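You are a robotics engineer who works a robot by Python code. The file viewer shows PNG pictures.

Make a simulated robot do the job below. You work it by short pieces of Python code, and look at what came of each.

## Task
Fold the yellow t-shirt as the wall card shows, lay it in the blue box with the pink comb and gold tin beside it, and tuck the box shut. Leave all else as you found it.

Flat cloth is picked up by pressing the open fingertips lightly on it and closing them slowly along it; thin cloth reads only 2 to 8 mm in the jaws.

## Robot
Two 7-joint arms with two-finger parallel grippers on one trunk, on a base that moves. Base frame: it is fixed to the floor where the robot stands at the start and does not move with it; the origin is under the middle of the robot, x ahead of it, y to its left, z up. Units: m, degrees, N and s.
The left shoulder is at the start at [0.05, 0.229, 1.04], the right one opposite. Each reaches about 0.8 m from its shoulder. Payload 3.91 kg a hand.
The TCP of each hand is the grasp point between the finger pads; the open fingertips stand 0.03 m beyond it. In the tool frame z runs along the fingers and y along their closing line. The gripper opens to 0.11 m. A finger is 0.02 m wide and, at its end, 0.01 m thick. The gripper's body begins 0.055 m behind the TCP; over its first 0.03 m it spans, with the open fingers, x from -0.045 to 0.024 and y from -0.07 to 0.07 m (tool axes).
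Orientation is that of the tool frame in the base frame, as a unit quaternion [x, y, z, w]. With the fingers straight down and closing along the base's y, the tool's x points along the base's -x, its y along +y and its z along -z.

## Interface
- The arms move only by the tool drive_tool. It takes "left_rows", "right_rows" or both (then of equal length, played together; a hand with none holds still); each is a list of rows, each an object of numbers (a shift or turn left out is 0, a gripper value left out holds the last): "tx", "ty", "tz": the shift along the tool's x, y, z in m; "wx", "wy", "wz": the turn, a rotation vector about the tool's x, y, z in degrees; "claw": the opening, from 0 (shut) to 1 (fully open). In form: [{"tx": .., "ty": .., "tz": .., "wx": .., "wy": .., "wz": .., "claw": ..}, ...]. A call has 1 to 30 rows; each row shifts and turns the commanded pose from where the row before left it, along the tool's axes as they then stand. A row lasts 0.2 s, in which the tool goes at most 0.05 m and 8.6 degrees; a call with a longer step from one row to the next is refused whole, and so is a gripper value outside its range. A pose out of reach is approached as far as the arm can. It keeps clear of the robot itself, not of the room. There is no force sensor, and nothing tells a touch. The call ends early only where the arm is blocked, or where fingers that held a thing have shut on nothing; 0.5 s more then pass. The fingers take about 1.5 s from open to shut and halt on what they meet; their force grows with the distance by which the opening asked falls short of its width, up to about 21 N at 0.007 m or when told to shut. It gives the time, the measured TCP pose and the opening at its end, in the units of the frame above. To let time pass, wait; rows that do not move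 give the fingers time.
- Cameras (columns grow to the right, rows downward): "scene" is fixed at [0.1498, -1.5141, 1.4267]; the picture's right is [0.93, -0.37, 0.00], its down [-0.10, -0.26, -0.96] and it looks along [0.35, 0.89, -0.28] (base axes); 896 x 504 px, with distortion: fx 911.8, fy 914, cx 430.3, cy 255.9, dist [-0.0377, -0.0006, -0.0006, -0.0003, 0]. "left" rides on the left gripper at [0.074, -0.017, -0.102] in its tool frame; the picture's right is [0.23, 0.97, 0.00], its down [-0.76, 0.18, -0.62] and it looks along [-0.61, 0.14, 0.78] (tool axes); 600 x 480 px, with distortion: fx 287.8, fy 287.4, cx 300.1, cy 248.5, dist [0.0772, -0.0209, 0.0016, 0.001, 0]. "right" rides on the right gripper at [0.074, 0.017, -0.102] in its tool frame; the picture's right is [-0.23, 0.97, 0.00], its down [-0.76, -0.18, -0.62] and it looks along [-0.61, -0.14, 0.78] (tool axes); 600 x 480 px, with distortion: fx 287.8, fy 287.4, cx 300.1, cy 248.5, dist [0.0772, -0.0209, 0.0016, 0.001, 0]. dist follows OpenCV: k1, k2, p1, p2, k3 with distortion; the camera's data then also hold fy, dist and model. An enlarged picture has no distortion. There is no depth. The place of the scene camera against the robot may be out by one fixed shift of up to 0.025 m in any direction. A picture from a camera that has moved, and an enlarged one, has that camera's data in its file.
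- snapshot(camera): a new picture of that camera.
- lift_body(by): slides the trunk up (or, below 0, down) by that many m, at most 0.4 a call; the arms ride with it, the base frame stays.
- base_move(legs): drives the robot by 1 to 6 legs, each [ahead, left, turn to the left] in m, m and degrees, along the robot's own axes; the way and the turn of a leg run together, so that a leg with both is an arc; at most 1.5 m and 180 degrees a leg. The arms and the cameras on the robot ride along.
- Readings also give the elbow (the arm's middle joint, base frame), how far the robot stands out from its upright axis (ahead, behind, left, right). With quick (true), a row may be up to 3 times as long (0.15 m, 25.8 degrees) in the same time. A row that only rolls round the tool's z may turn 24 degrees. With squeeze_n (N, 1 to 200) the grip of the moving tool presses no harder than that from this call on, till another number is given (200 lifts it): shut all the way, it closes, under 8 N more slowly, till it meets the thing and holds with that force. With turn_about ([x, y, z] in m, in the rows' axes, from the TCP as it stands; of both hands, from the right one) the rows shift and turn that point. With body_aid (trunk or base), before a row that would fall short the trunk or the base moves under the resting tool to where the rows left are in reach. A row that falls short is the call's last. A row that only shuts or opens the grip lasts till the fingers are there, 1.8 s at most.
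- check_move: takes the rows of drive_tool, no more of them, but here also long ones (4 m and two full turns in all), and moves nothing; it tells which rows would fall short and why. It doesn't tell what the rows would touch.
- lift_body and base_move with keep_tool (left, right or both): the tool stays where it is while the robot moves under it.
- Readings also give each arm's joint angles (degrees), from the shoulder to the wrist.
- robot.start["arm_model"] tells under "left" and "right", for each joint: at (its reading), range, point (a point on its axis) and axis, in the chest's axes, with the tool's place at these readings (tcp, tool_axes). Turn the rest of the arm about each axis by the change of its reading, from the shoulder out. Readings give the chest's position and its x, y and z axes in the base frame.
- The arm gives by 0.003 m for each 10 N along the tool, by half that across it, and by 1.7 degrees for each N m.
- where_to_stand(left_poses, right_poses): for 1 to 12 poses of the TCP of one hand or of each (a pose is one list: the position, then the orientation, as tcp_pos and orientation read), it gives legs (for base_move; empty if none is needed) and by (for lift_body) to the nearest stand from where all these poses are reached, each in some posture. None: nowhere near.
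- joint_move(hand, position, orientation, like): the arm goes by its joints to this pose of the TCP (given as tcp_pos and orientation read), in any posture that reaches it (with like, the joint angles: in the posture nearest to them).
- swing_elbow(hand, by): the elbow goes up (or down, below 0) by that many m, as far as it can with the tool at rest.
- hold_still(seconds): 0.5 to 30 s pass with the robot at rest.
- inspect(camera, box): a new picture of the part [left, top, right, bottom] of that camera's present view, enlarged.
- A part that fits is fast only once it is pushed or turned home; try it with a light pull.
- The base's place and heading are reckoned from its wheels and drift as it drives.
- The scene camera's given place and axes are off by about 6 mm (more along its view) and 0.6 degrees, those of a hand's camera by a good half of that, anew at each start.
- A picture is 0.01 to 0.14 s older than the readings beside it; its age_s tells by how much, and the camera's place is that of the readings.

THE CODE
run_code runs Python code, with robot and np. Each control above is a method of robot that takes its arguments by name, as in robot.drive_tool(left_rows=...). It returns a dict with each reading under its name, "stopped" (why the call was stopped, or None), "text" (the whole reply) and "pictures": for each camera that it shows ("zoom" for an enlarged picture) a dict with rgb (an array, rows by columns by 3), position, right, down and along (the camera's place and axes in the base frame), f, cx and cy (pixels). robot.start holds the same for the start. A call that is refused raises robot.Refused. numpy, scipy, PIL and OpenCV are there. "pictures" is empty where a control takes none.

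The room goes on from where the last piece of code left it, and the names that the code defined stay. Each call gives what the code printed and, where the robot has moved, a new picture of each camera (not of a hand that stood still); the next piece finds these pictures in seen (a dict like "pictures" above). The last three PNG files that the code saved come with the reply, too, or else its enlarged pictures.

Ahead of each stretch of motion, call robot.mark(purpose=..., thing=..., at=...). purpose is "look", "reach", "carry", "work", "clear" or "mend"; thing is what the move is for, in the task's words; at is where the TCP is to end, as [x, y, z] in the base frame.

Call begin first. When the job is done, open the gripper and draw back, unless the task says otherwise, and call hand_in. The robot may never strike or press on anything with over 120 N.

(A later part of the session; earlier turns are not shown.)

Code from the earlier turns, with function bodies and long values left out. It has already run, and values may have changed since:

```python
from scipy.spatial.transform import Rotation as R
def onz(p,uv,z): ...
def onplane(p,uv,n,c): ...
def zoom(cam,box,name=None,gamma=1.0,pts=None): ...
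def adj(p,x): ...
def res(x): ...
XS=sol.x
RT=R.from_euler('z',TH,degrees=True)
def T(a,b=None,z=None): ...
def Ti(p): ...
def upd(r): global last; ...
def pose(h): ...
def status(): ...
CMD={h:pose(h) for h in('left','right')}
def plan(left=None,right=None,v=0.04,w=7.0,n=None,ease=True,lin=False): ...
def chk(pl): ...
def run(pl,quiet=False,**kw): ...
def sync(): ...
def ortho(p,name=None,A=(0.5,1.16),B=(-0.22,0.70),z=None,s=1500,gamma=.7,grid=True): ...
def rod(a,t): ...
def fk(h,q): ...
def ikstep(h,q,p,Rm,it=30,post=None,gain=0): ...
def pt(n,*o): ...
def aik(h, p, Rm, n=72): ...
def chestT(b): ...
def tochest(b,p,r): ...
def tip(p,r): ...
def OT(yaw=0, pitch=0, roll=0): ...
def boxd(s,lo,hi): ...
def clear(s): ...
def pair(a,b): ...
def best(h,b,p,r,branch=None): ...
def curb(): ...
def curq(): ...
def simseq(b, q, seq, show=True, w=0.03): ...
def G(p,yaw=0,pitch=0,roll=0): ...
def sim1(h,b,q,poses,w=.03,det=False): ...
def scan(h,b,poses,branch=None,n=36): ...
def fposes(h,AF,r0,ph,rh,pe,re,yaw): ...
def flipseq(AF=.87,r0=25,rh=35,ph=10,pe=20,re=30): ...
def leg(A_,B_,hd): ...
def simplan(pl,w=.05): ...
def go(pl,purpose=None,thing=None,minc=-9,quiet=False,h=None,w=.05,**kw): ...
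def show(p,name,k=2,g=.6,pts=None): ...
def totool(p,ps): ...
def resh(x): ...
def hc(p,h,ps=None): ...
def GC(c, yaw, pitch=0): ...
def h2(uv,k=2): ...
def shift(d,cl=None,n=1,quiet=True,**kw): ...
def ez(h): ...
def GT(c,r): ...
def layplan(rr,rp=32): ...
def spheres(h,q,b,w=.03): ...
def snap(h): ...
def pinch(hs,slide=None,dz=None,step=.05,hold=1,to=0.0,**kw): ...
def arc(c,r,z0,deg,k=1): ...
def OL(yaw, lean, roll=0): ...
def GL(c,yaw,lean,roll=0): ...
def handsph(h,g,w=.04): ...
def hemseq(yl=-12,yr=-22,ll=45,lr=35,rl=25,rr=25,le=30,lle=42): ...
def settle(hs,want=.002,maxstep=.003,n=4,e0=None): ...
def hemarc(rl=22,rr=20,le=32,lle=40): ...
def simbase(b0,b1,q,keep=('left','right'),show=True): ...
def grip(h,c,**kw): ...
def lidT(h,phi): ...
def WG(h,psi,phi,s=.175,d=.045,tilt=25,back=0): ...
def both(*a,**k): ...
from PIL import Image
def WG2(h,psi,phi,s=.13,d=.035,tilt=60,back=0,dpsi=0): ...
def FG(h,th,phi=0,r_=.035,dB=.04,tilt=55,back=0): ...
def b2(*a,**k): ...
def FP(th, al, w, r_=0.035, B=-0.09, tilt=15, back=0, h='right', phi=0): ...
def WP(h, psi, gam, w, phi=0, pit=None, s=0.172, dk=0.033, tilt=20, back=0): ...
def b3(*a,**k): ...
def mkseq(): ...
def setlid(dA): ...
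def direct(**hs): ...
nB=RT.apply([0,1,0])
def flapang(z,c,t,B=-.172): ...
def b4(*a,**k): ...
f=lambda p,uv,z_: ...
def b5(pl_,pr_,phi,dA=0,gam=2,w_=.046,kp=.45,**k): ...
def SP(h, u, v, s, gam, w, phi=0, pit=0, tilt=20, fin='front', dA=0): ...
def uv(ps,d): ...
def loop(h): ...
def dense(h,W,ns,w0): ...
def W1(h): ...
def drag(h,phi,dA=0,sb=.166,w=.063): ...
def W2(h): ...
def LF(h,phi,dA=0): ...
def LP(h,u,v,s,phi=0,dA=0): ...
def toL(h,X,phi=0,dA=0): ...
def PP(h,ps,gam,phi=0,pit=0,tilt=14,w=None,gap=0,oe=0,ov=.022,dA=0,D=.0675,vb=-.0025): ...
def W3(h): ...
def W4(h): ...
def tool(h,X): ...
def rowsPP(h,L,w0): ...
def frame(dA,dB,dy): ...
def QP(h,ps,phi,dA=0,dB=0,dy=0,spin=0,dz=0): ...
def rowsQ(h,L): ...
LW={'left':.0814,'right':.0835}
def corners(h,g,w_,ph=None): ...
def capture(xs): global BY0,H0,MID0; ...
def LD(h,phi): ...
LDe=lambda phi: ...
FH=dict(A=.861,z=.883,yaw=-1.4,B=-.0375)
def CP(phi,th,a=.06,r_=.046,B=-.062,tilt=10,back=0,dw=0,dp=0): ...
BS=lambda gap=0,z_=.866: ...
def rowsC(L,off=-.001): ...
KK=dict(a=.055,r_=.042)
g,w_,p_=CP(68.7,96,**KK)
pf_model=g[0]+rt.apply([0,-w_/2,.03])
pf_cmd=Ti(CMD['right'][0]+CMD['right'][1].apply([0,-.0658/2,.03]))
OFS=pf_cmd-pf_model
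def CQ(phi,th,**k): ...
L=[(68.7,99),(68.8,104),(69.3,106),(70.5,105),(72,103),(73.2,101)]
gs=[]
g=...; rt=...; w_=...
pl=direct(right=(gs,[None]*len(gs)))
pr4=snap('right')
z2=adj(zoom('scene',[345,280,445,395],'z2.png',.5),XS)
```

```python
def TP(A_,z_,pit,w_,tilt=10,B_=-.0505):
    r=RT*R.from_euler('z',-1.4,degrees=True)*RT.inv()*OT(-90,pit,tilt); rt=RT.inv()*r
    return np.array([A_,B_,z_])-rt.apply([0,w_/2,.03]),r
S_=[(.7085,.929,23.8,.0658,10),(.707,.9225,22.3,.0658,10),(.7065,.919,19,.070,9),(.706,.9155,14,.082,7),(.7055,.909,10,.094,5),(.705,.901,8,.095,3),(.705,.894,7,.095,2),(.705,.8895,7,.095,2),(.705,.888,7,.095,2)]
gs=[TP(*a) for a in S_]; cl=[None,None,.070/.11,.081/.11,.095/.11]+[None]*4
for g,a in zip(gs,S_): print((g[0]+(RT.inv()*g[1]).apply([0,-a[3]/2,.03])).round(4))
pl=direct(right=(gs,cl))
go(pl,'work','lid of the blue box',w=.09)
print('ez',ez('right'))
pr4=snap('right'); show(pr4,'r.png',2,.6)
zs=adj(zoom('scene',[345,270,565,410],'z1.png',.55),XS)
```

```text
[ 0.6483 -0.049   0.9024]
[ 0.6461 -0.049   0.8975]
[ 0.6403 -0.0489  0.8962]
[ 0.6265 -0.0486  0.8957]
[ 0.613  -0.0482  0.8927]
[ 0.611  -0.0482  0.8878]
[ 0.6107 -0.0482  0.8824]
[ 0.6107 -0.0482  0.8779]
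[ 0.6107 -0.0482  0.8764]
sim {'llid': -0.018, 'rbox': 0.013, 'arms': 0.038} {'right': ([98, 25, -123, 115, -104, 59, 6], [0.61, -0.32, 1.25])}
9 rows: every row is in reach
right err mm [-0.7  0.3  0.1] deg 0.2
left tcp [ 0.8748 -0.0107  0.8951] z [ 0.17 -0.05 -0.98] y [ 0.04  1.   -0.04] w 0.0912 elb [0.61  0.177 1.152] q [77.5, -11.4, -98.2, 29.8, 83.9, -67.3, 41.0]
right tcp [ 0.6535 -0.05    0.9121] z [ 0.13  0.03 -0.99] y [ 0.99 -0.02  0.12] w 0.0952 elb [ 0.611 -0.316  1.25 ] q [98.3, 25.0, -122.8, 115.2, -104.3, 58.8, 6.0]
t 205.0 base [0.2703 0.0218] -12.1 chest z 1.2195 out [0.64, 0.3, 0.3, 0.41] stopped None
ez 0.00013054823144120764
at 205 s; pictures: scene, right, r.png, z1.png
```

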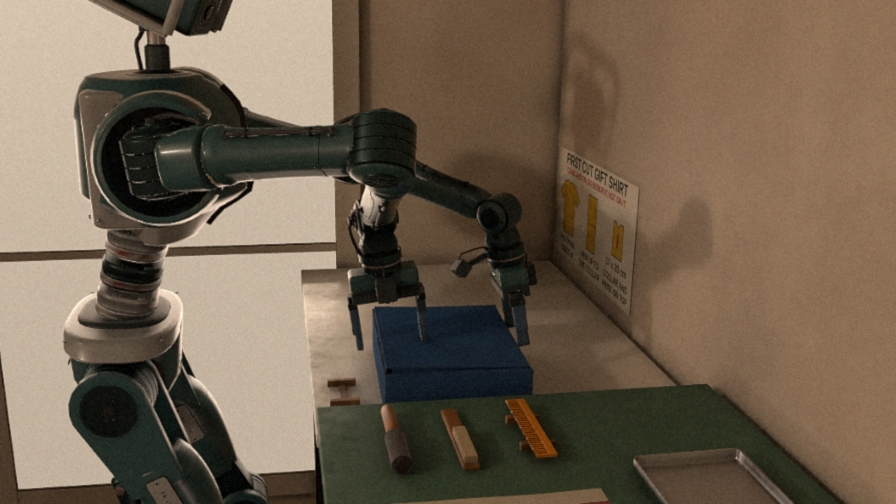

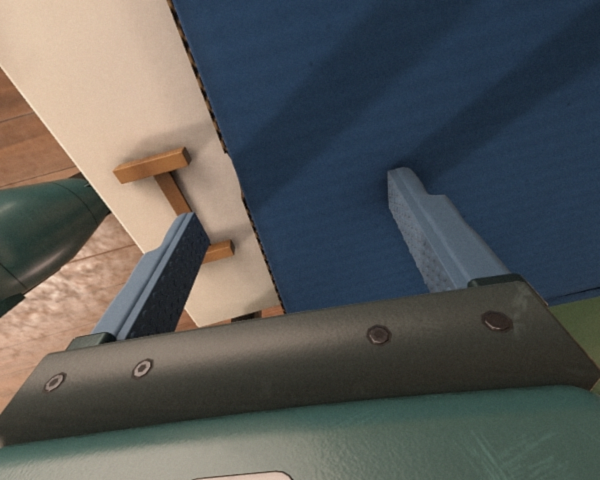

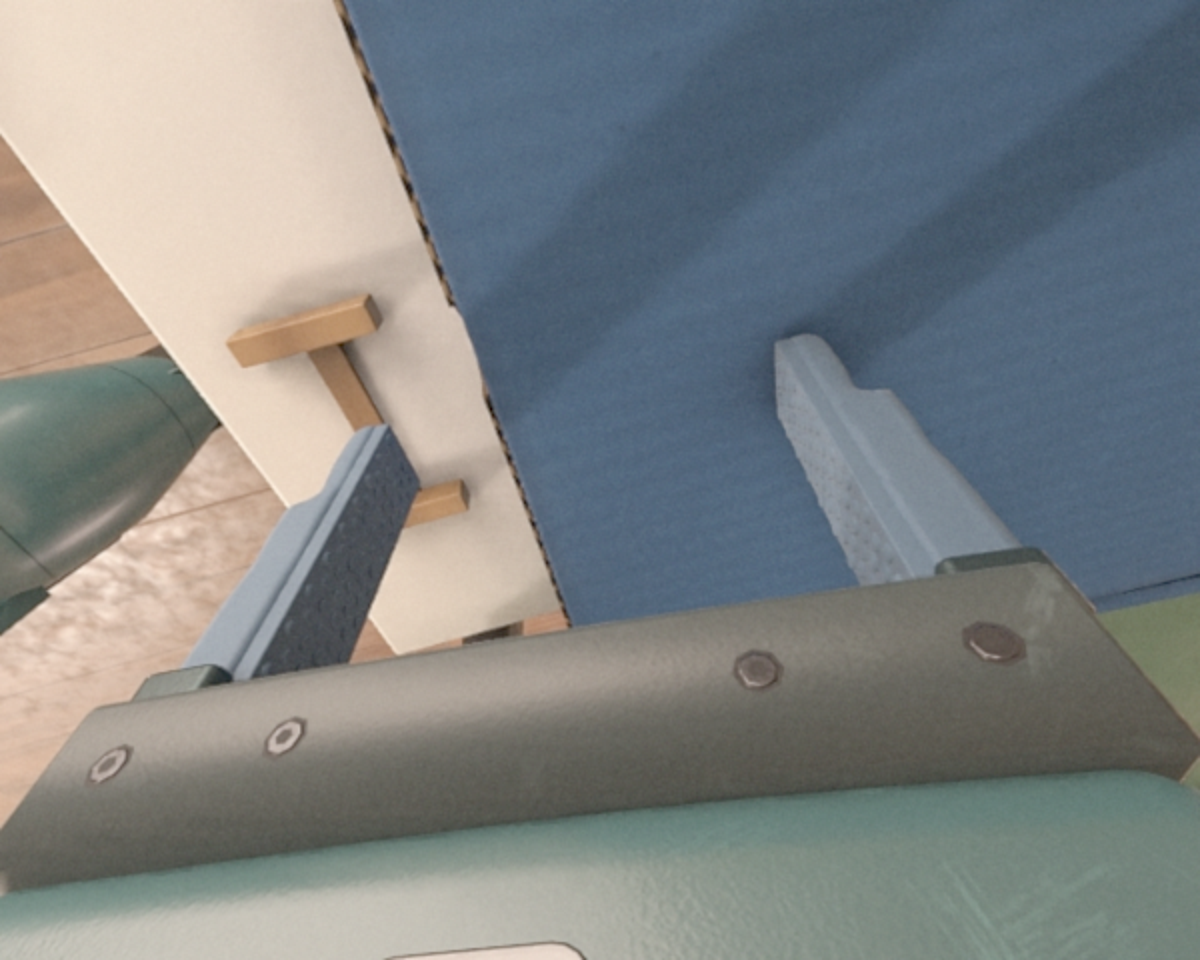

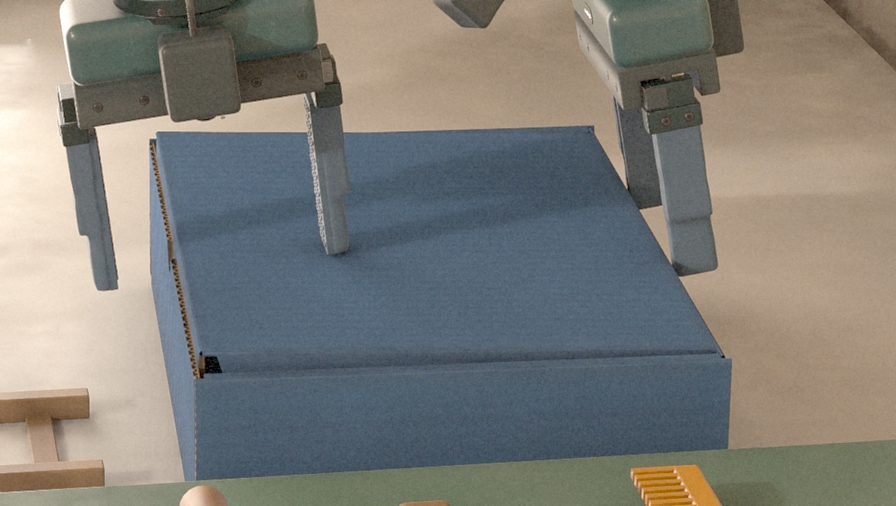

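```python
robot.mark(purpose='work',thing='lid of the blue box',at=T(*TP(.705,.881,7,.095,2)[0]).tolist())
run(direct(right=([TP(.705,z_,7,.095,2) for z_ in(.8855,.883,.882)],[None]*3)),quiet=True); print('ez',ez('right'))
if ez('right')<.002:
    run(direct(right=([TP(.705,z_,7,.095,2) for z_ in(.880,.8795)],[None]*2)),quiet=True); print('ez',ez('right'))
status()
zs=adj(zoom('scene',[345,270,565,410],'z1.png',.55),XS)
z2=zoom('scene',[370,345,430,395],'z2.png',.5)
```

```text
right err mm [-1.   0.2  0. ] deg 0.3
ez 3.0548231441218654e-05
right err mm [-0.9  0.2 -0.5] deg 0.3
ez -0.00046945176855861526
left tcp [ 0.8748 -0.0107  0.8951] z [ 0.17 -0.05 -0.98] y [ 0.04  1.   -0.04] w 0.0912 elb [0.61  0.177 1.152] q [77.5, -11.5, -98.2, 29.8, 83.9, -67.3, 41.0]
right tcp [ 0.6533 -0.0501  0.903 ] z [ 0.13  0.03 -0.99] y [ 0.99 -0.02  0.13] w 0.0952 elb [ 0.613 -0.315  1.244] q [97.1, 24.6, -123.3, 114.6, -105.8, 58.3, 6.4]
t 206.5 base [0.2704 0.0217] -12.1 chest z 1.2195 out [0.64, 0.3, 0.3, 0.41] stopped None
at 207 s; pictures: scene, right, z1.png, z2.png
```

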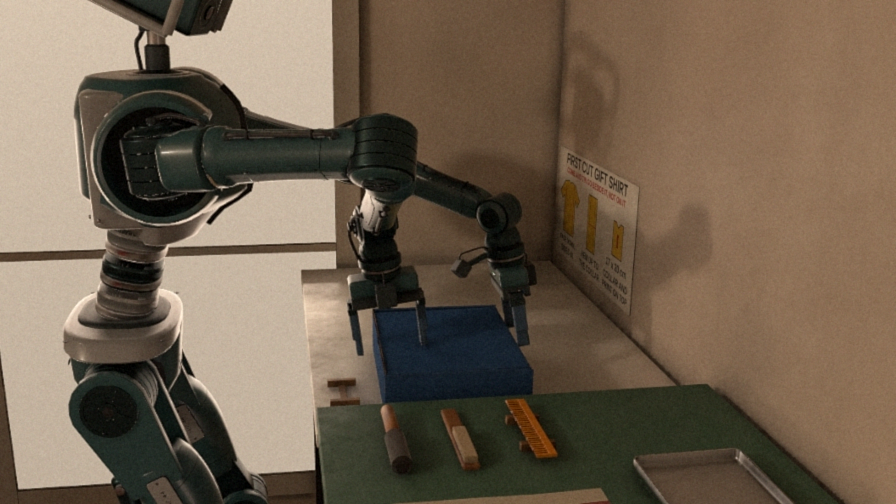

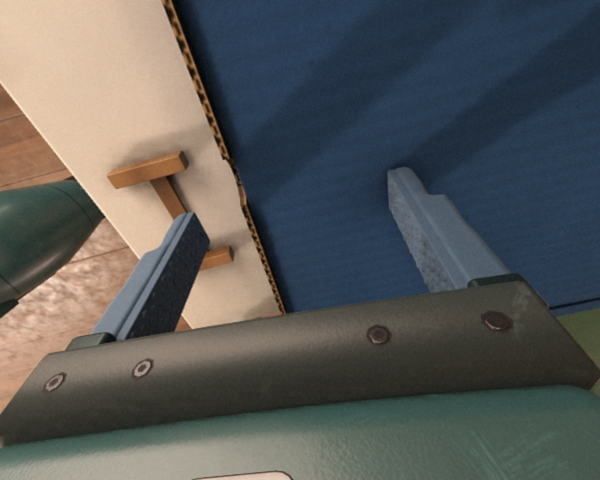

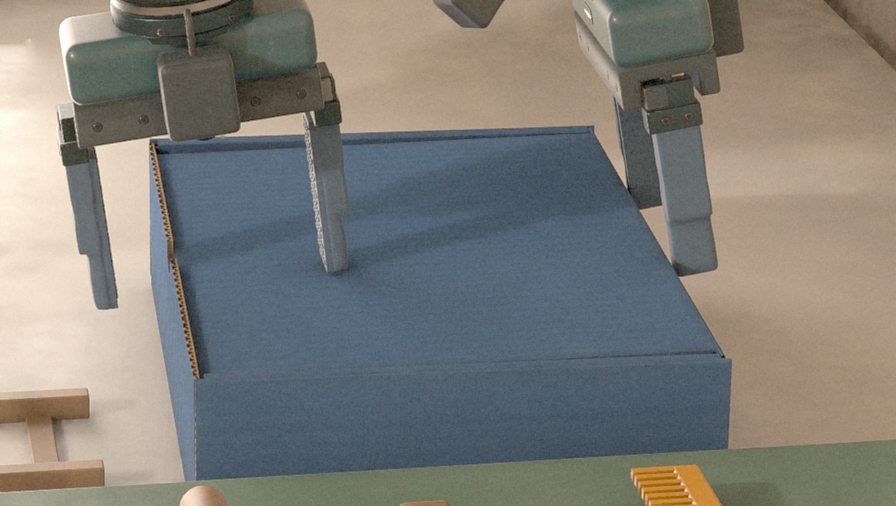

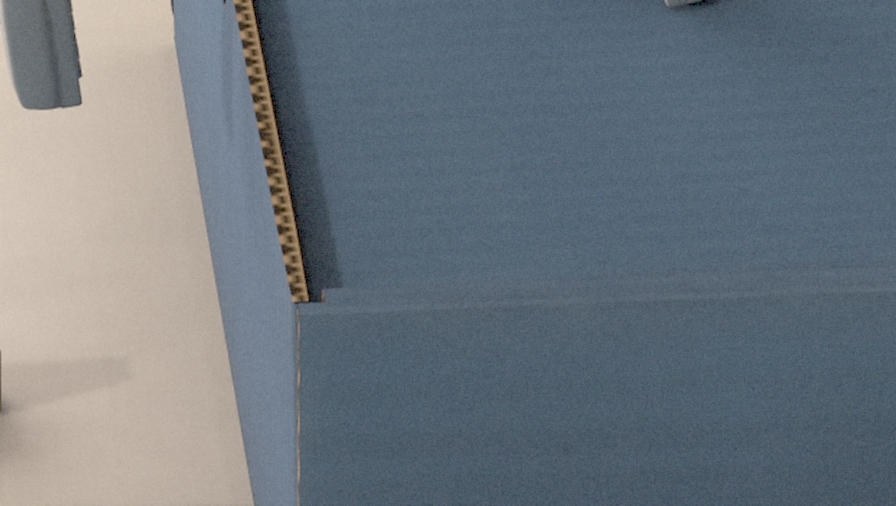

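```python
pR=Ti(CMD['right'][0]); pL=Ti(CMD['left'][0])
pl=plan(right=[(pR+np.array([0,0,.012]),CMD['right'][1]),(pR+np.array([-.002,-.005,.04]),CMD['right'][1]),(pR+np.array([-.01,-.04,.09]),CMD['right'][1],1.0)],
        left=[(pL+np.array([.003,0,.008]),CMD['left'][1]),(pL+np.array([.001,.01,.04]),CMD['left'][1]),(pL+np.array([-.025,.06,.09]),CMD['left'][1],1.0)],v=.016)
go(pl,'clear','blue box',h='right',w=.1)
zs=adj(zoom('scene',[345,270,565,410],'z1.png',.55),XS)
z2=adj(zoom('scene',[370,345,430,395],'z2.png',.5),XS)
pr4=snap('right'); show(pr4,'r.png',2,.6)
```

```text
sim {'llid': -0.019, 'rbox': 0.034, 'arms': 0.04} {'left': ([88, 10, -97, 64, 85, -75, 54], [0.63, 0.29, 1.21]), 'right': ([110, 36, -119, 125, -94, 65, -1], [0.57, -0.37, 1.3])}
10 rows: every row is in reach
left err mm [ 1.2 -0.6 -0. ] deg 0.2
right err mm [-0.8  0.  -1.7] deg 0.4
left tcp [0.8505 0.0489 0.9855] z [ 0.17 -0.05 -0.98] y [ 0.04  1.   -0.05] w 0.11 elb [0.625 0.288 1.208] q [88.0, 9.1, -96.5, 63.7, 84.7, -74.8, 53.2]
right tcp [ 0.6434 -0.0903  0.9918] z [ 0.12  0.04 -0.99] y [ 0.99 -0.02  0.12] w 0.11 elb [ 0.575 -0.371  1.297] q [109.1, 36.4, -119.3, 124.8, -94.7, 64.4, -1.0]
t 208.9 base [0.2704 0.0217] -12.1 chest z 1.2212 out [0.62, 0.3, 0.32, 0.47] stopped None
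at 209 s; pictures: scene, right, left, z1.png, z2.png, r.png
```

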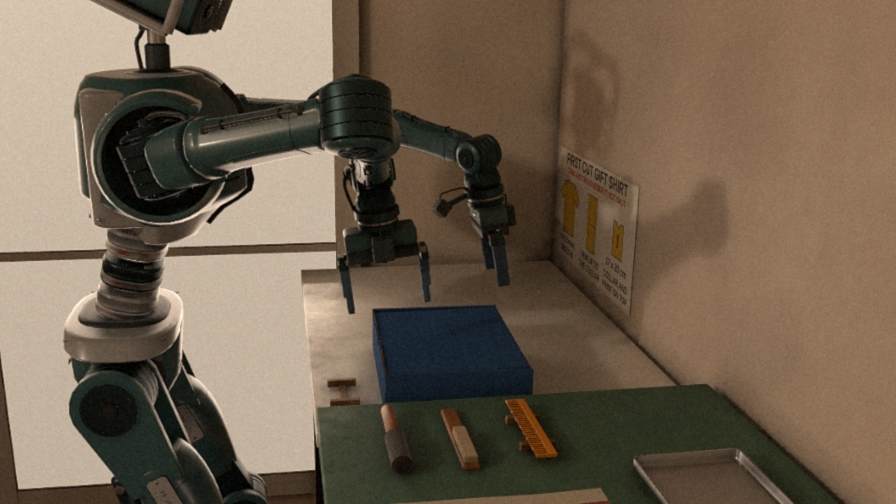

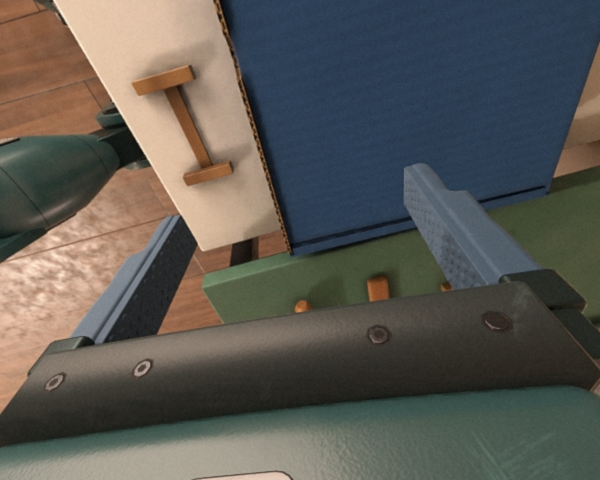

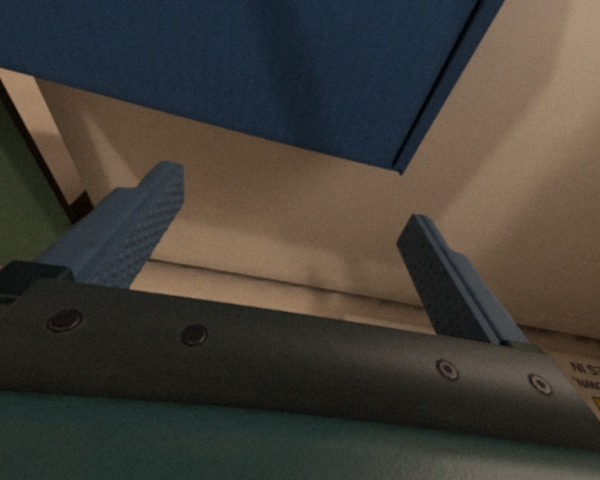

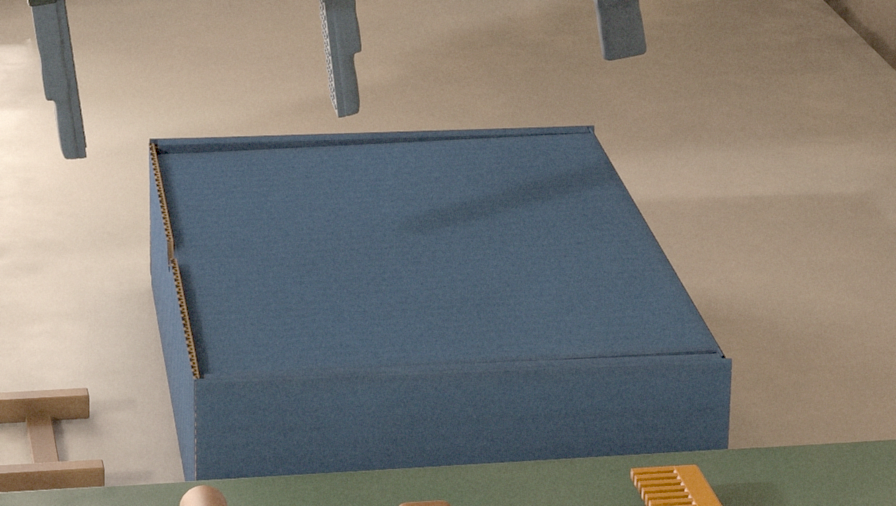

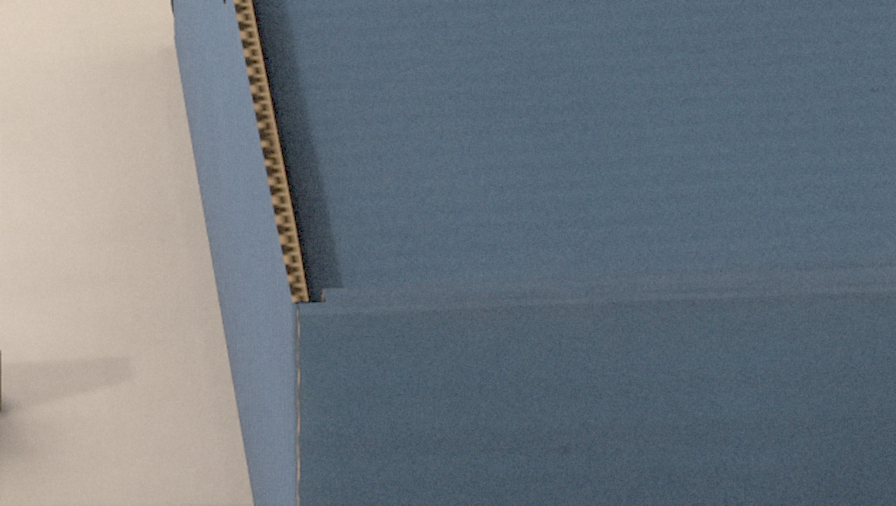

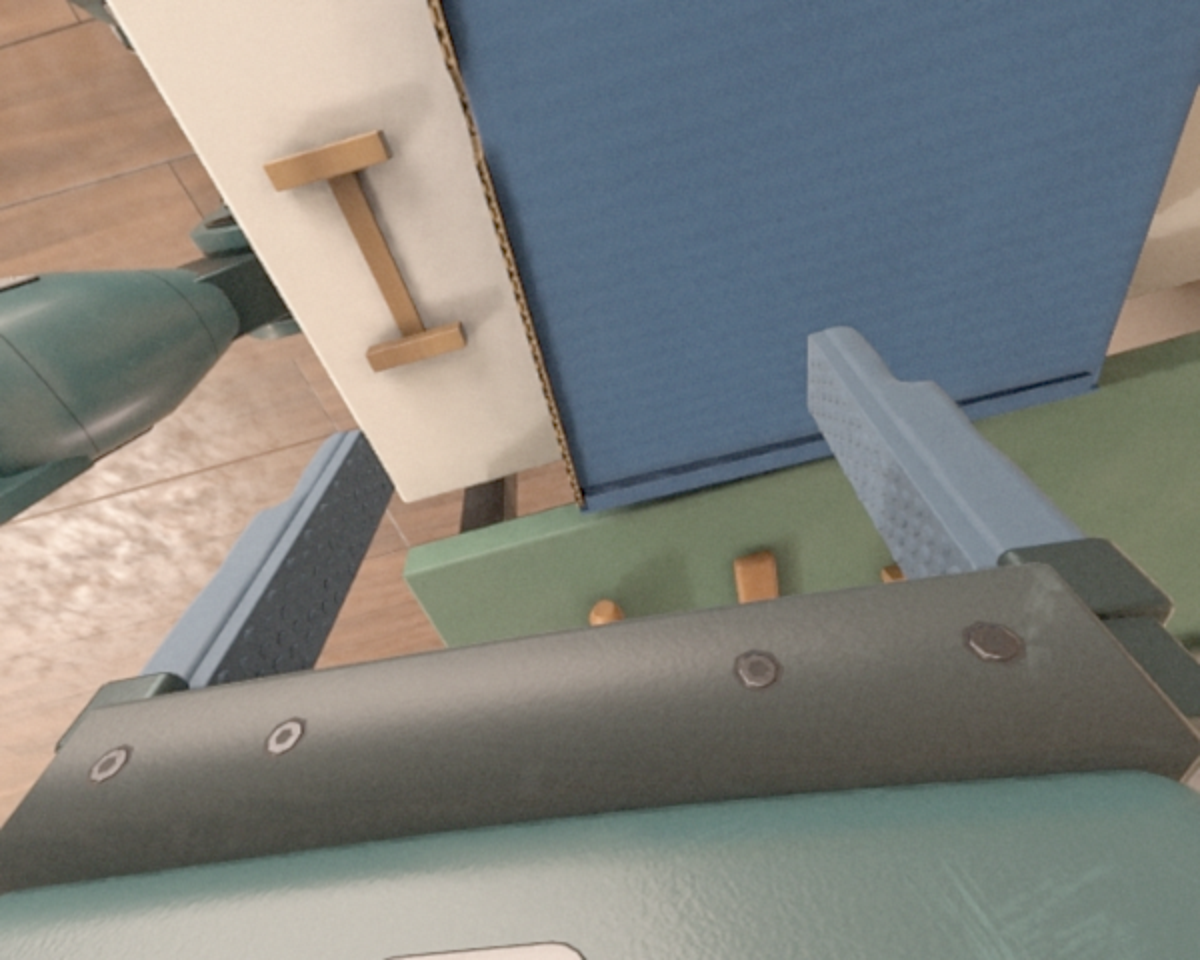

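```python
pl=plan(right=[G((.63,-.22,1.03),-90,5,6)+(1.0,)],left=[G((.70,.24,1.03),-1.4,8,-5)+(1.0,)],v=.04)
go(pl,'clear','blue box',h='right',w=.11,minc=.01)
upd(robot.hold_still(seconds=3))
zs=adj(zoom('scene',[345,270,565,410],'z1.png',.55),XS)
now=robot.snapshot(camera='scene')['pictures']['scene']['rgb']; st=robot.start['pictures']['scene']['rgb']
Image.fromarray((255*(np.vstack([st[230:504,280:896],now[230:504,280:896]])/255.)**.7).astype(np.uint8)).resize((1232,1096),Image.BICUBIC).save('cmp.png')
for nm,uv_ in [('FL',(150,140)),('FR',(195,379)),('BR',(731,358)),('BL',(594,126))]: print(nm,Ti(onz(zs,uv_,.881)).round(4))
```

```text
sim {'llid': -0.004} {'left': ([97, 57, -94, 117, 90, -82, 57], [0.5, 0.51, 1.24]), 'right': ([123, 69, -121, 131, -82, 75, -32], [0.44, -0.49, 1.28])}
NOT RUN: too tight
FL [0.6446 0.1209 0.881 ]
FR [ 0.6324 -0.1801  0.881 ]
BR [ 0.8602 -0.1917  0.881 ]
BL [0.8717 0.1095 0.881 ]
at 212 s; pictures: scene, z1.png, cmp.png
```

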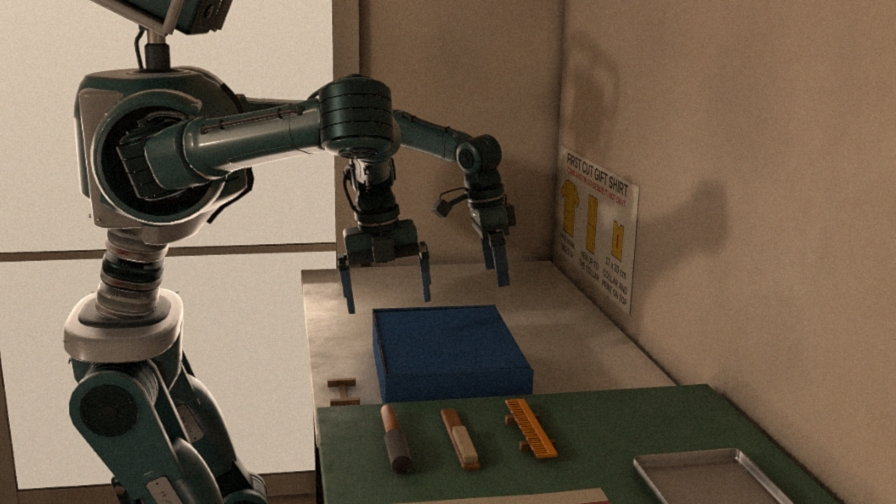

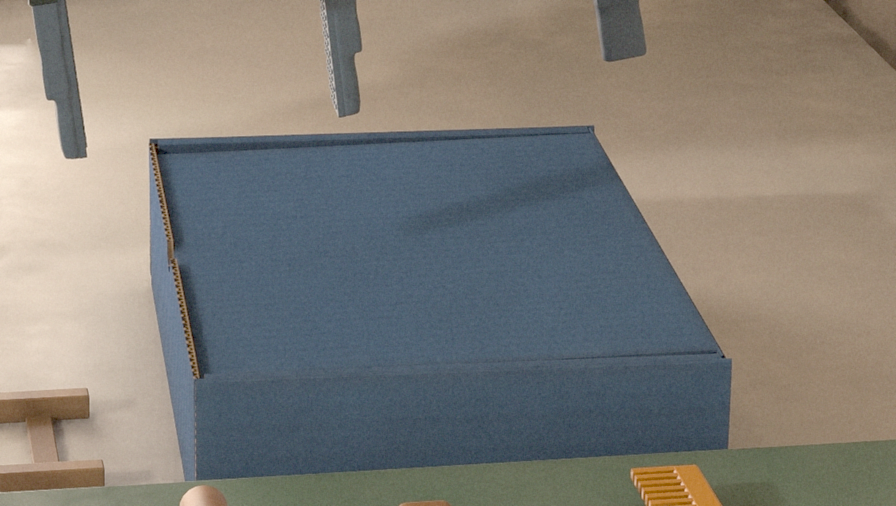

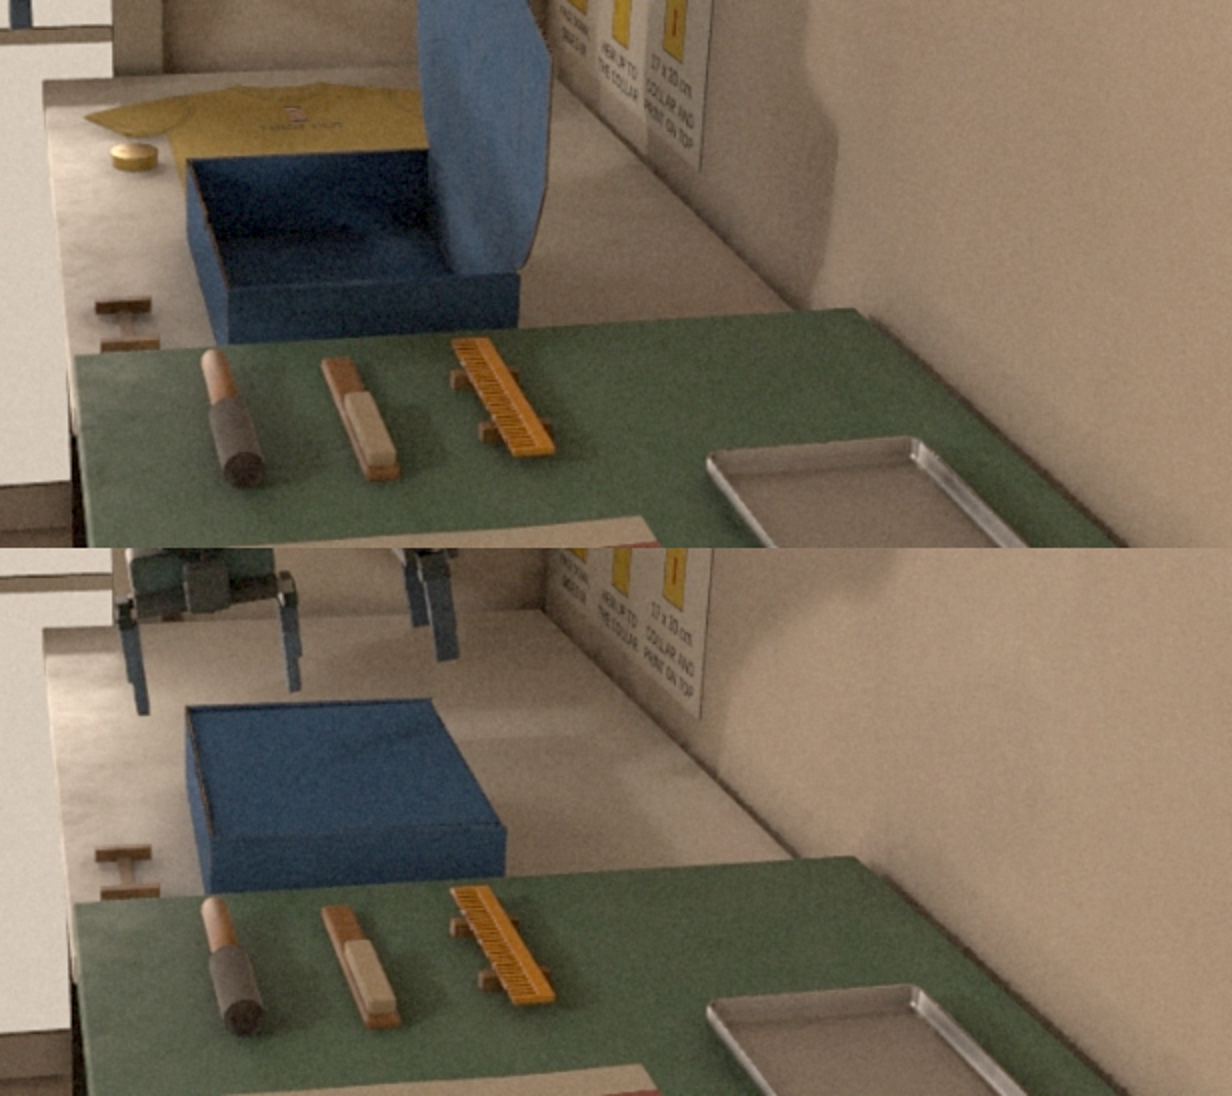

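```python
pl=plan(right=[G((.63,-.22,1.03),-90,5,6)+(1.0,)],left=[G((.70,.24,1.03),-1.4,8,-5)+(1.0,)],v=.04)
go(pl,'clear','blue box',h='right',w=.11)
zs=adj(zoom('scene',[345,270,565,410],'z1.png',.55),XS)
```

```text
sim {'llid': -0.004} {'left': ([97, 57, -94, 117, 90, -82, 57], [0.5, 0.51, 1.24]), 'right': ([123, 69, -121, 131, -82, 75, -32], [0.44, -0.49, 1.28])}
9 rows: every row is in reach
left err mm [ 0.6 -0.1 -0.7] deg 0.2
right err mm [-1.5  0.7 -1.6] deg 0.2
left tcp [0.6965 0.2425 1.0589] z [ 0.14 -0.08 -0.99] y [ 0.04  1.   -0.08] w 0.11 elb [0.498 0.505 1.241] q [96.4, 57.0, -92.7, 116.8, 89.8, -82.4, 57.4]
right tcp [ 0.6259 -0.2225  1.0581] z [ 0.09  0.11 -0.99] y [1.   0.   0.09] w 0.11 elb [ 0.438 -0.488  1.279] q [122.5, 69.7, -120.5, 131.1, -82.9, 75.3, -31.3]
t 214.2 base [0.2704 0.0217] -12.1 chest z 1.2212 out [0.47, 0.3, 0.54, 0.58] stopped None
at 214 s; pictures: scene, right, left, z1.png
```

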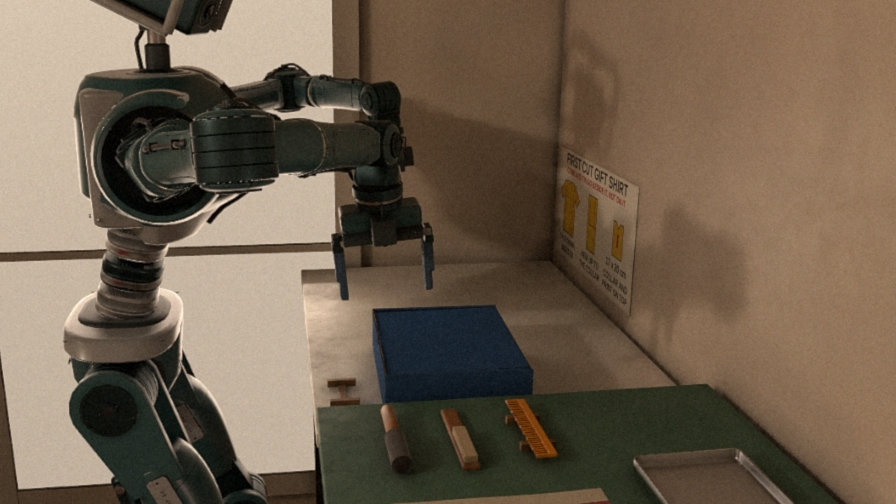

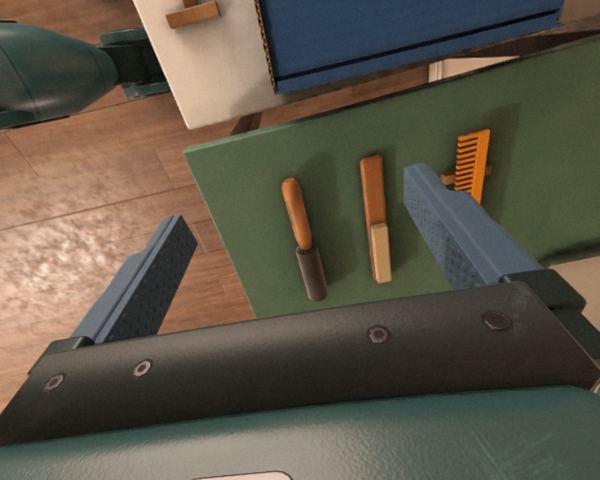

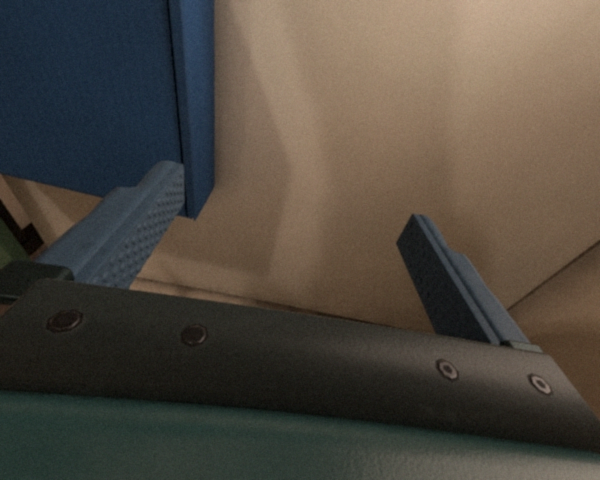

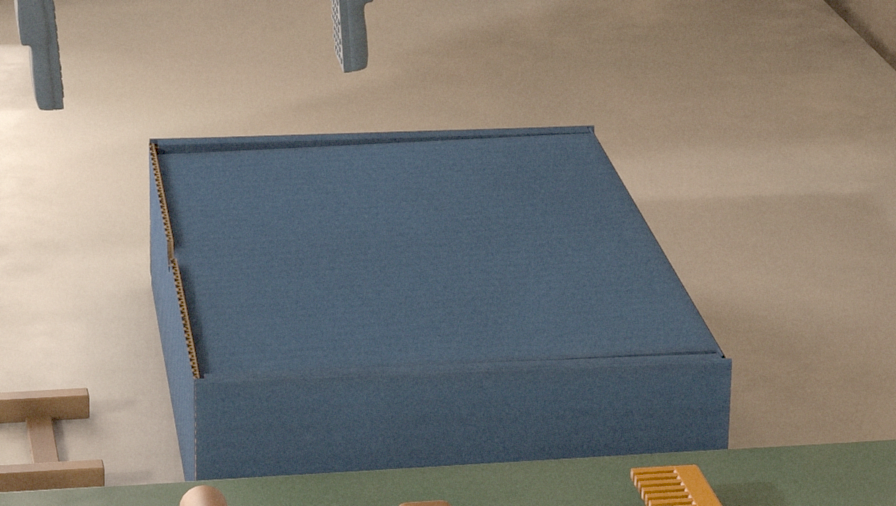

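Request:
hand_in()

```text
Handed in.
```

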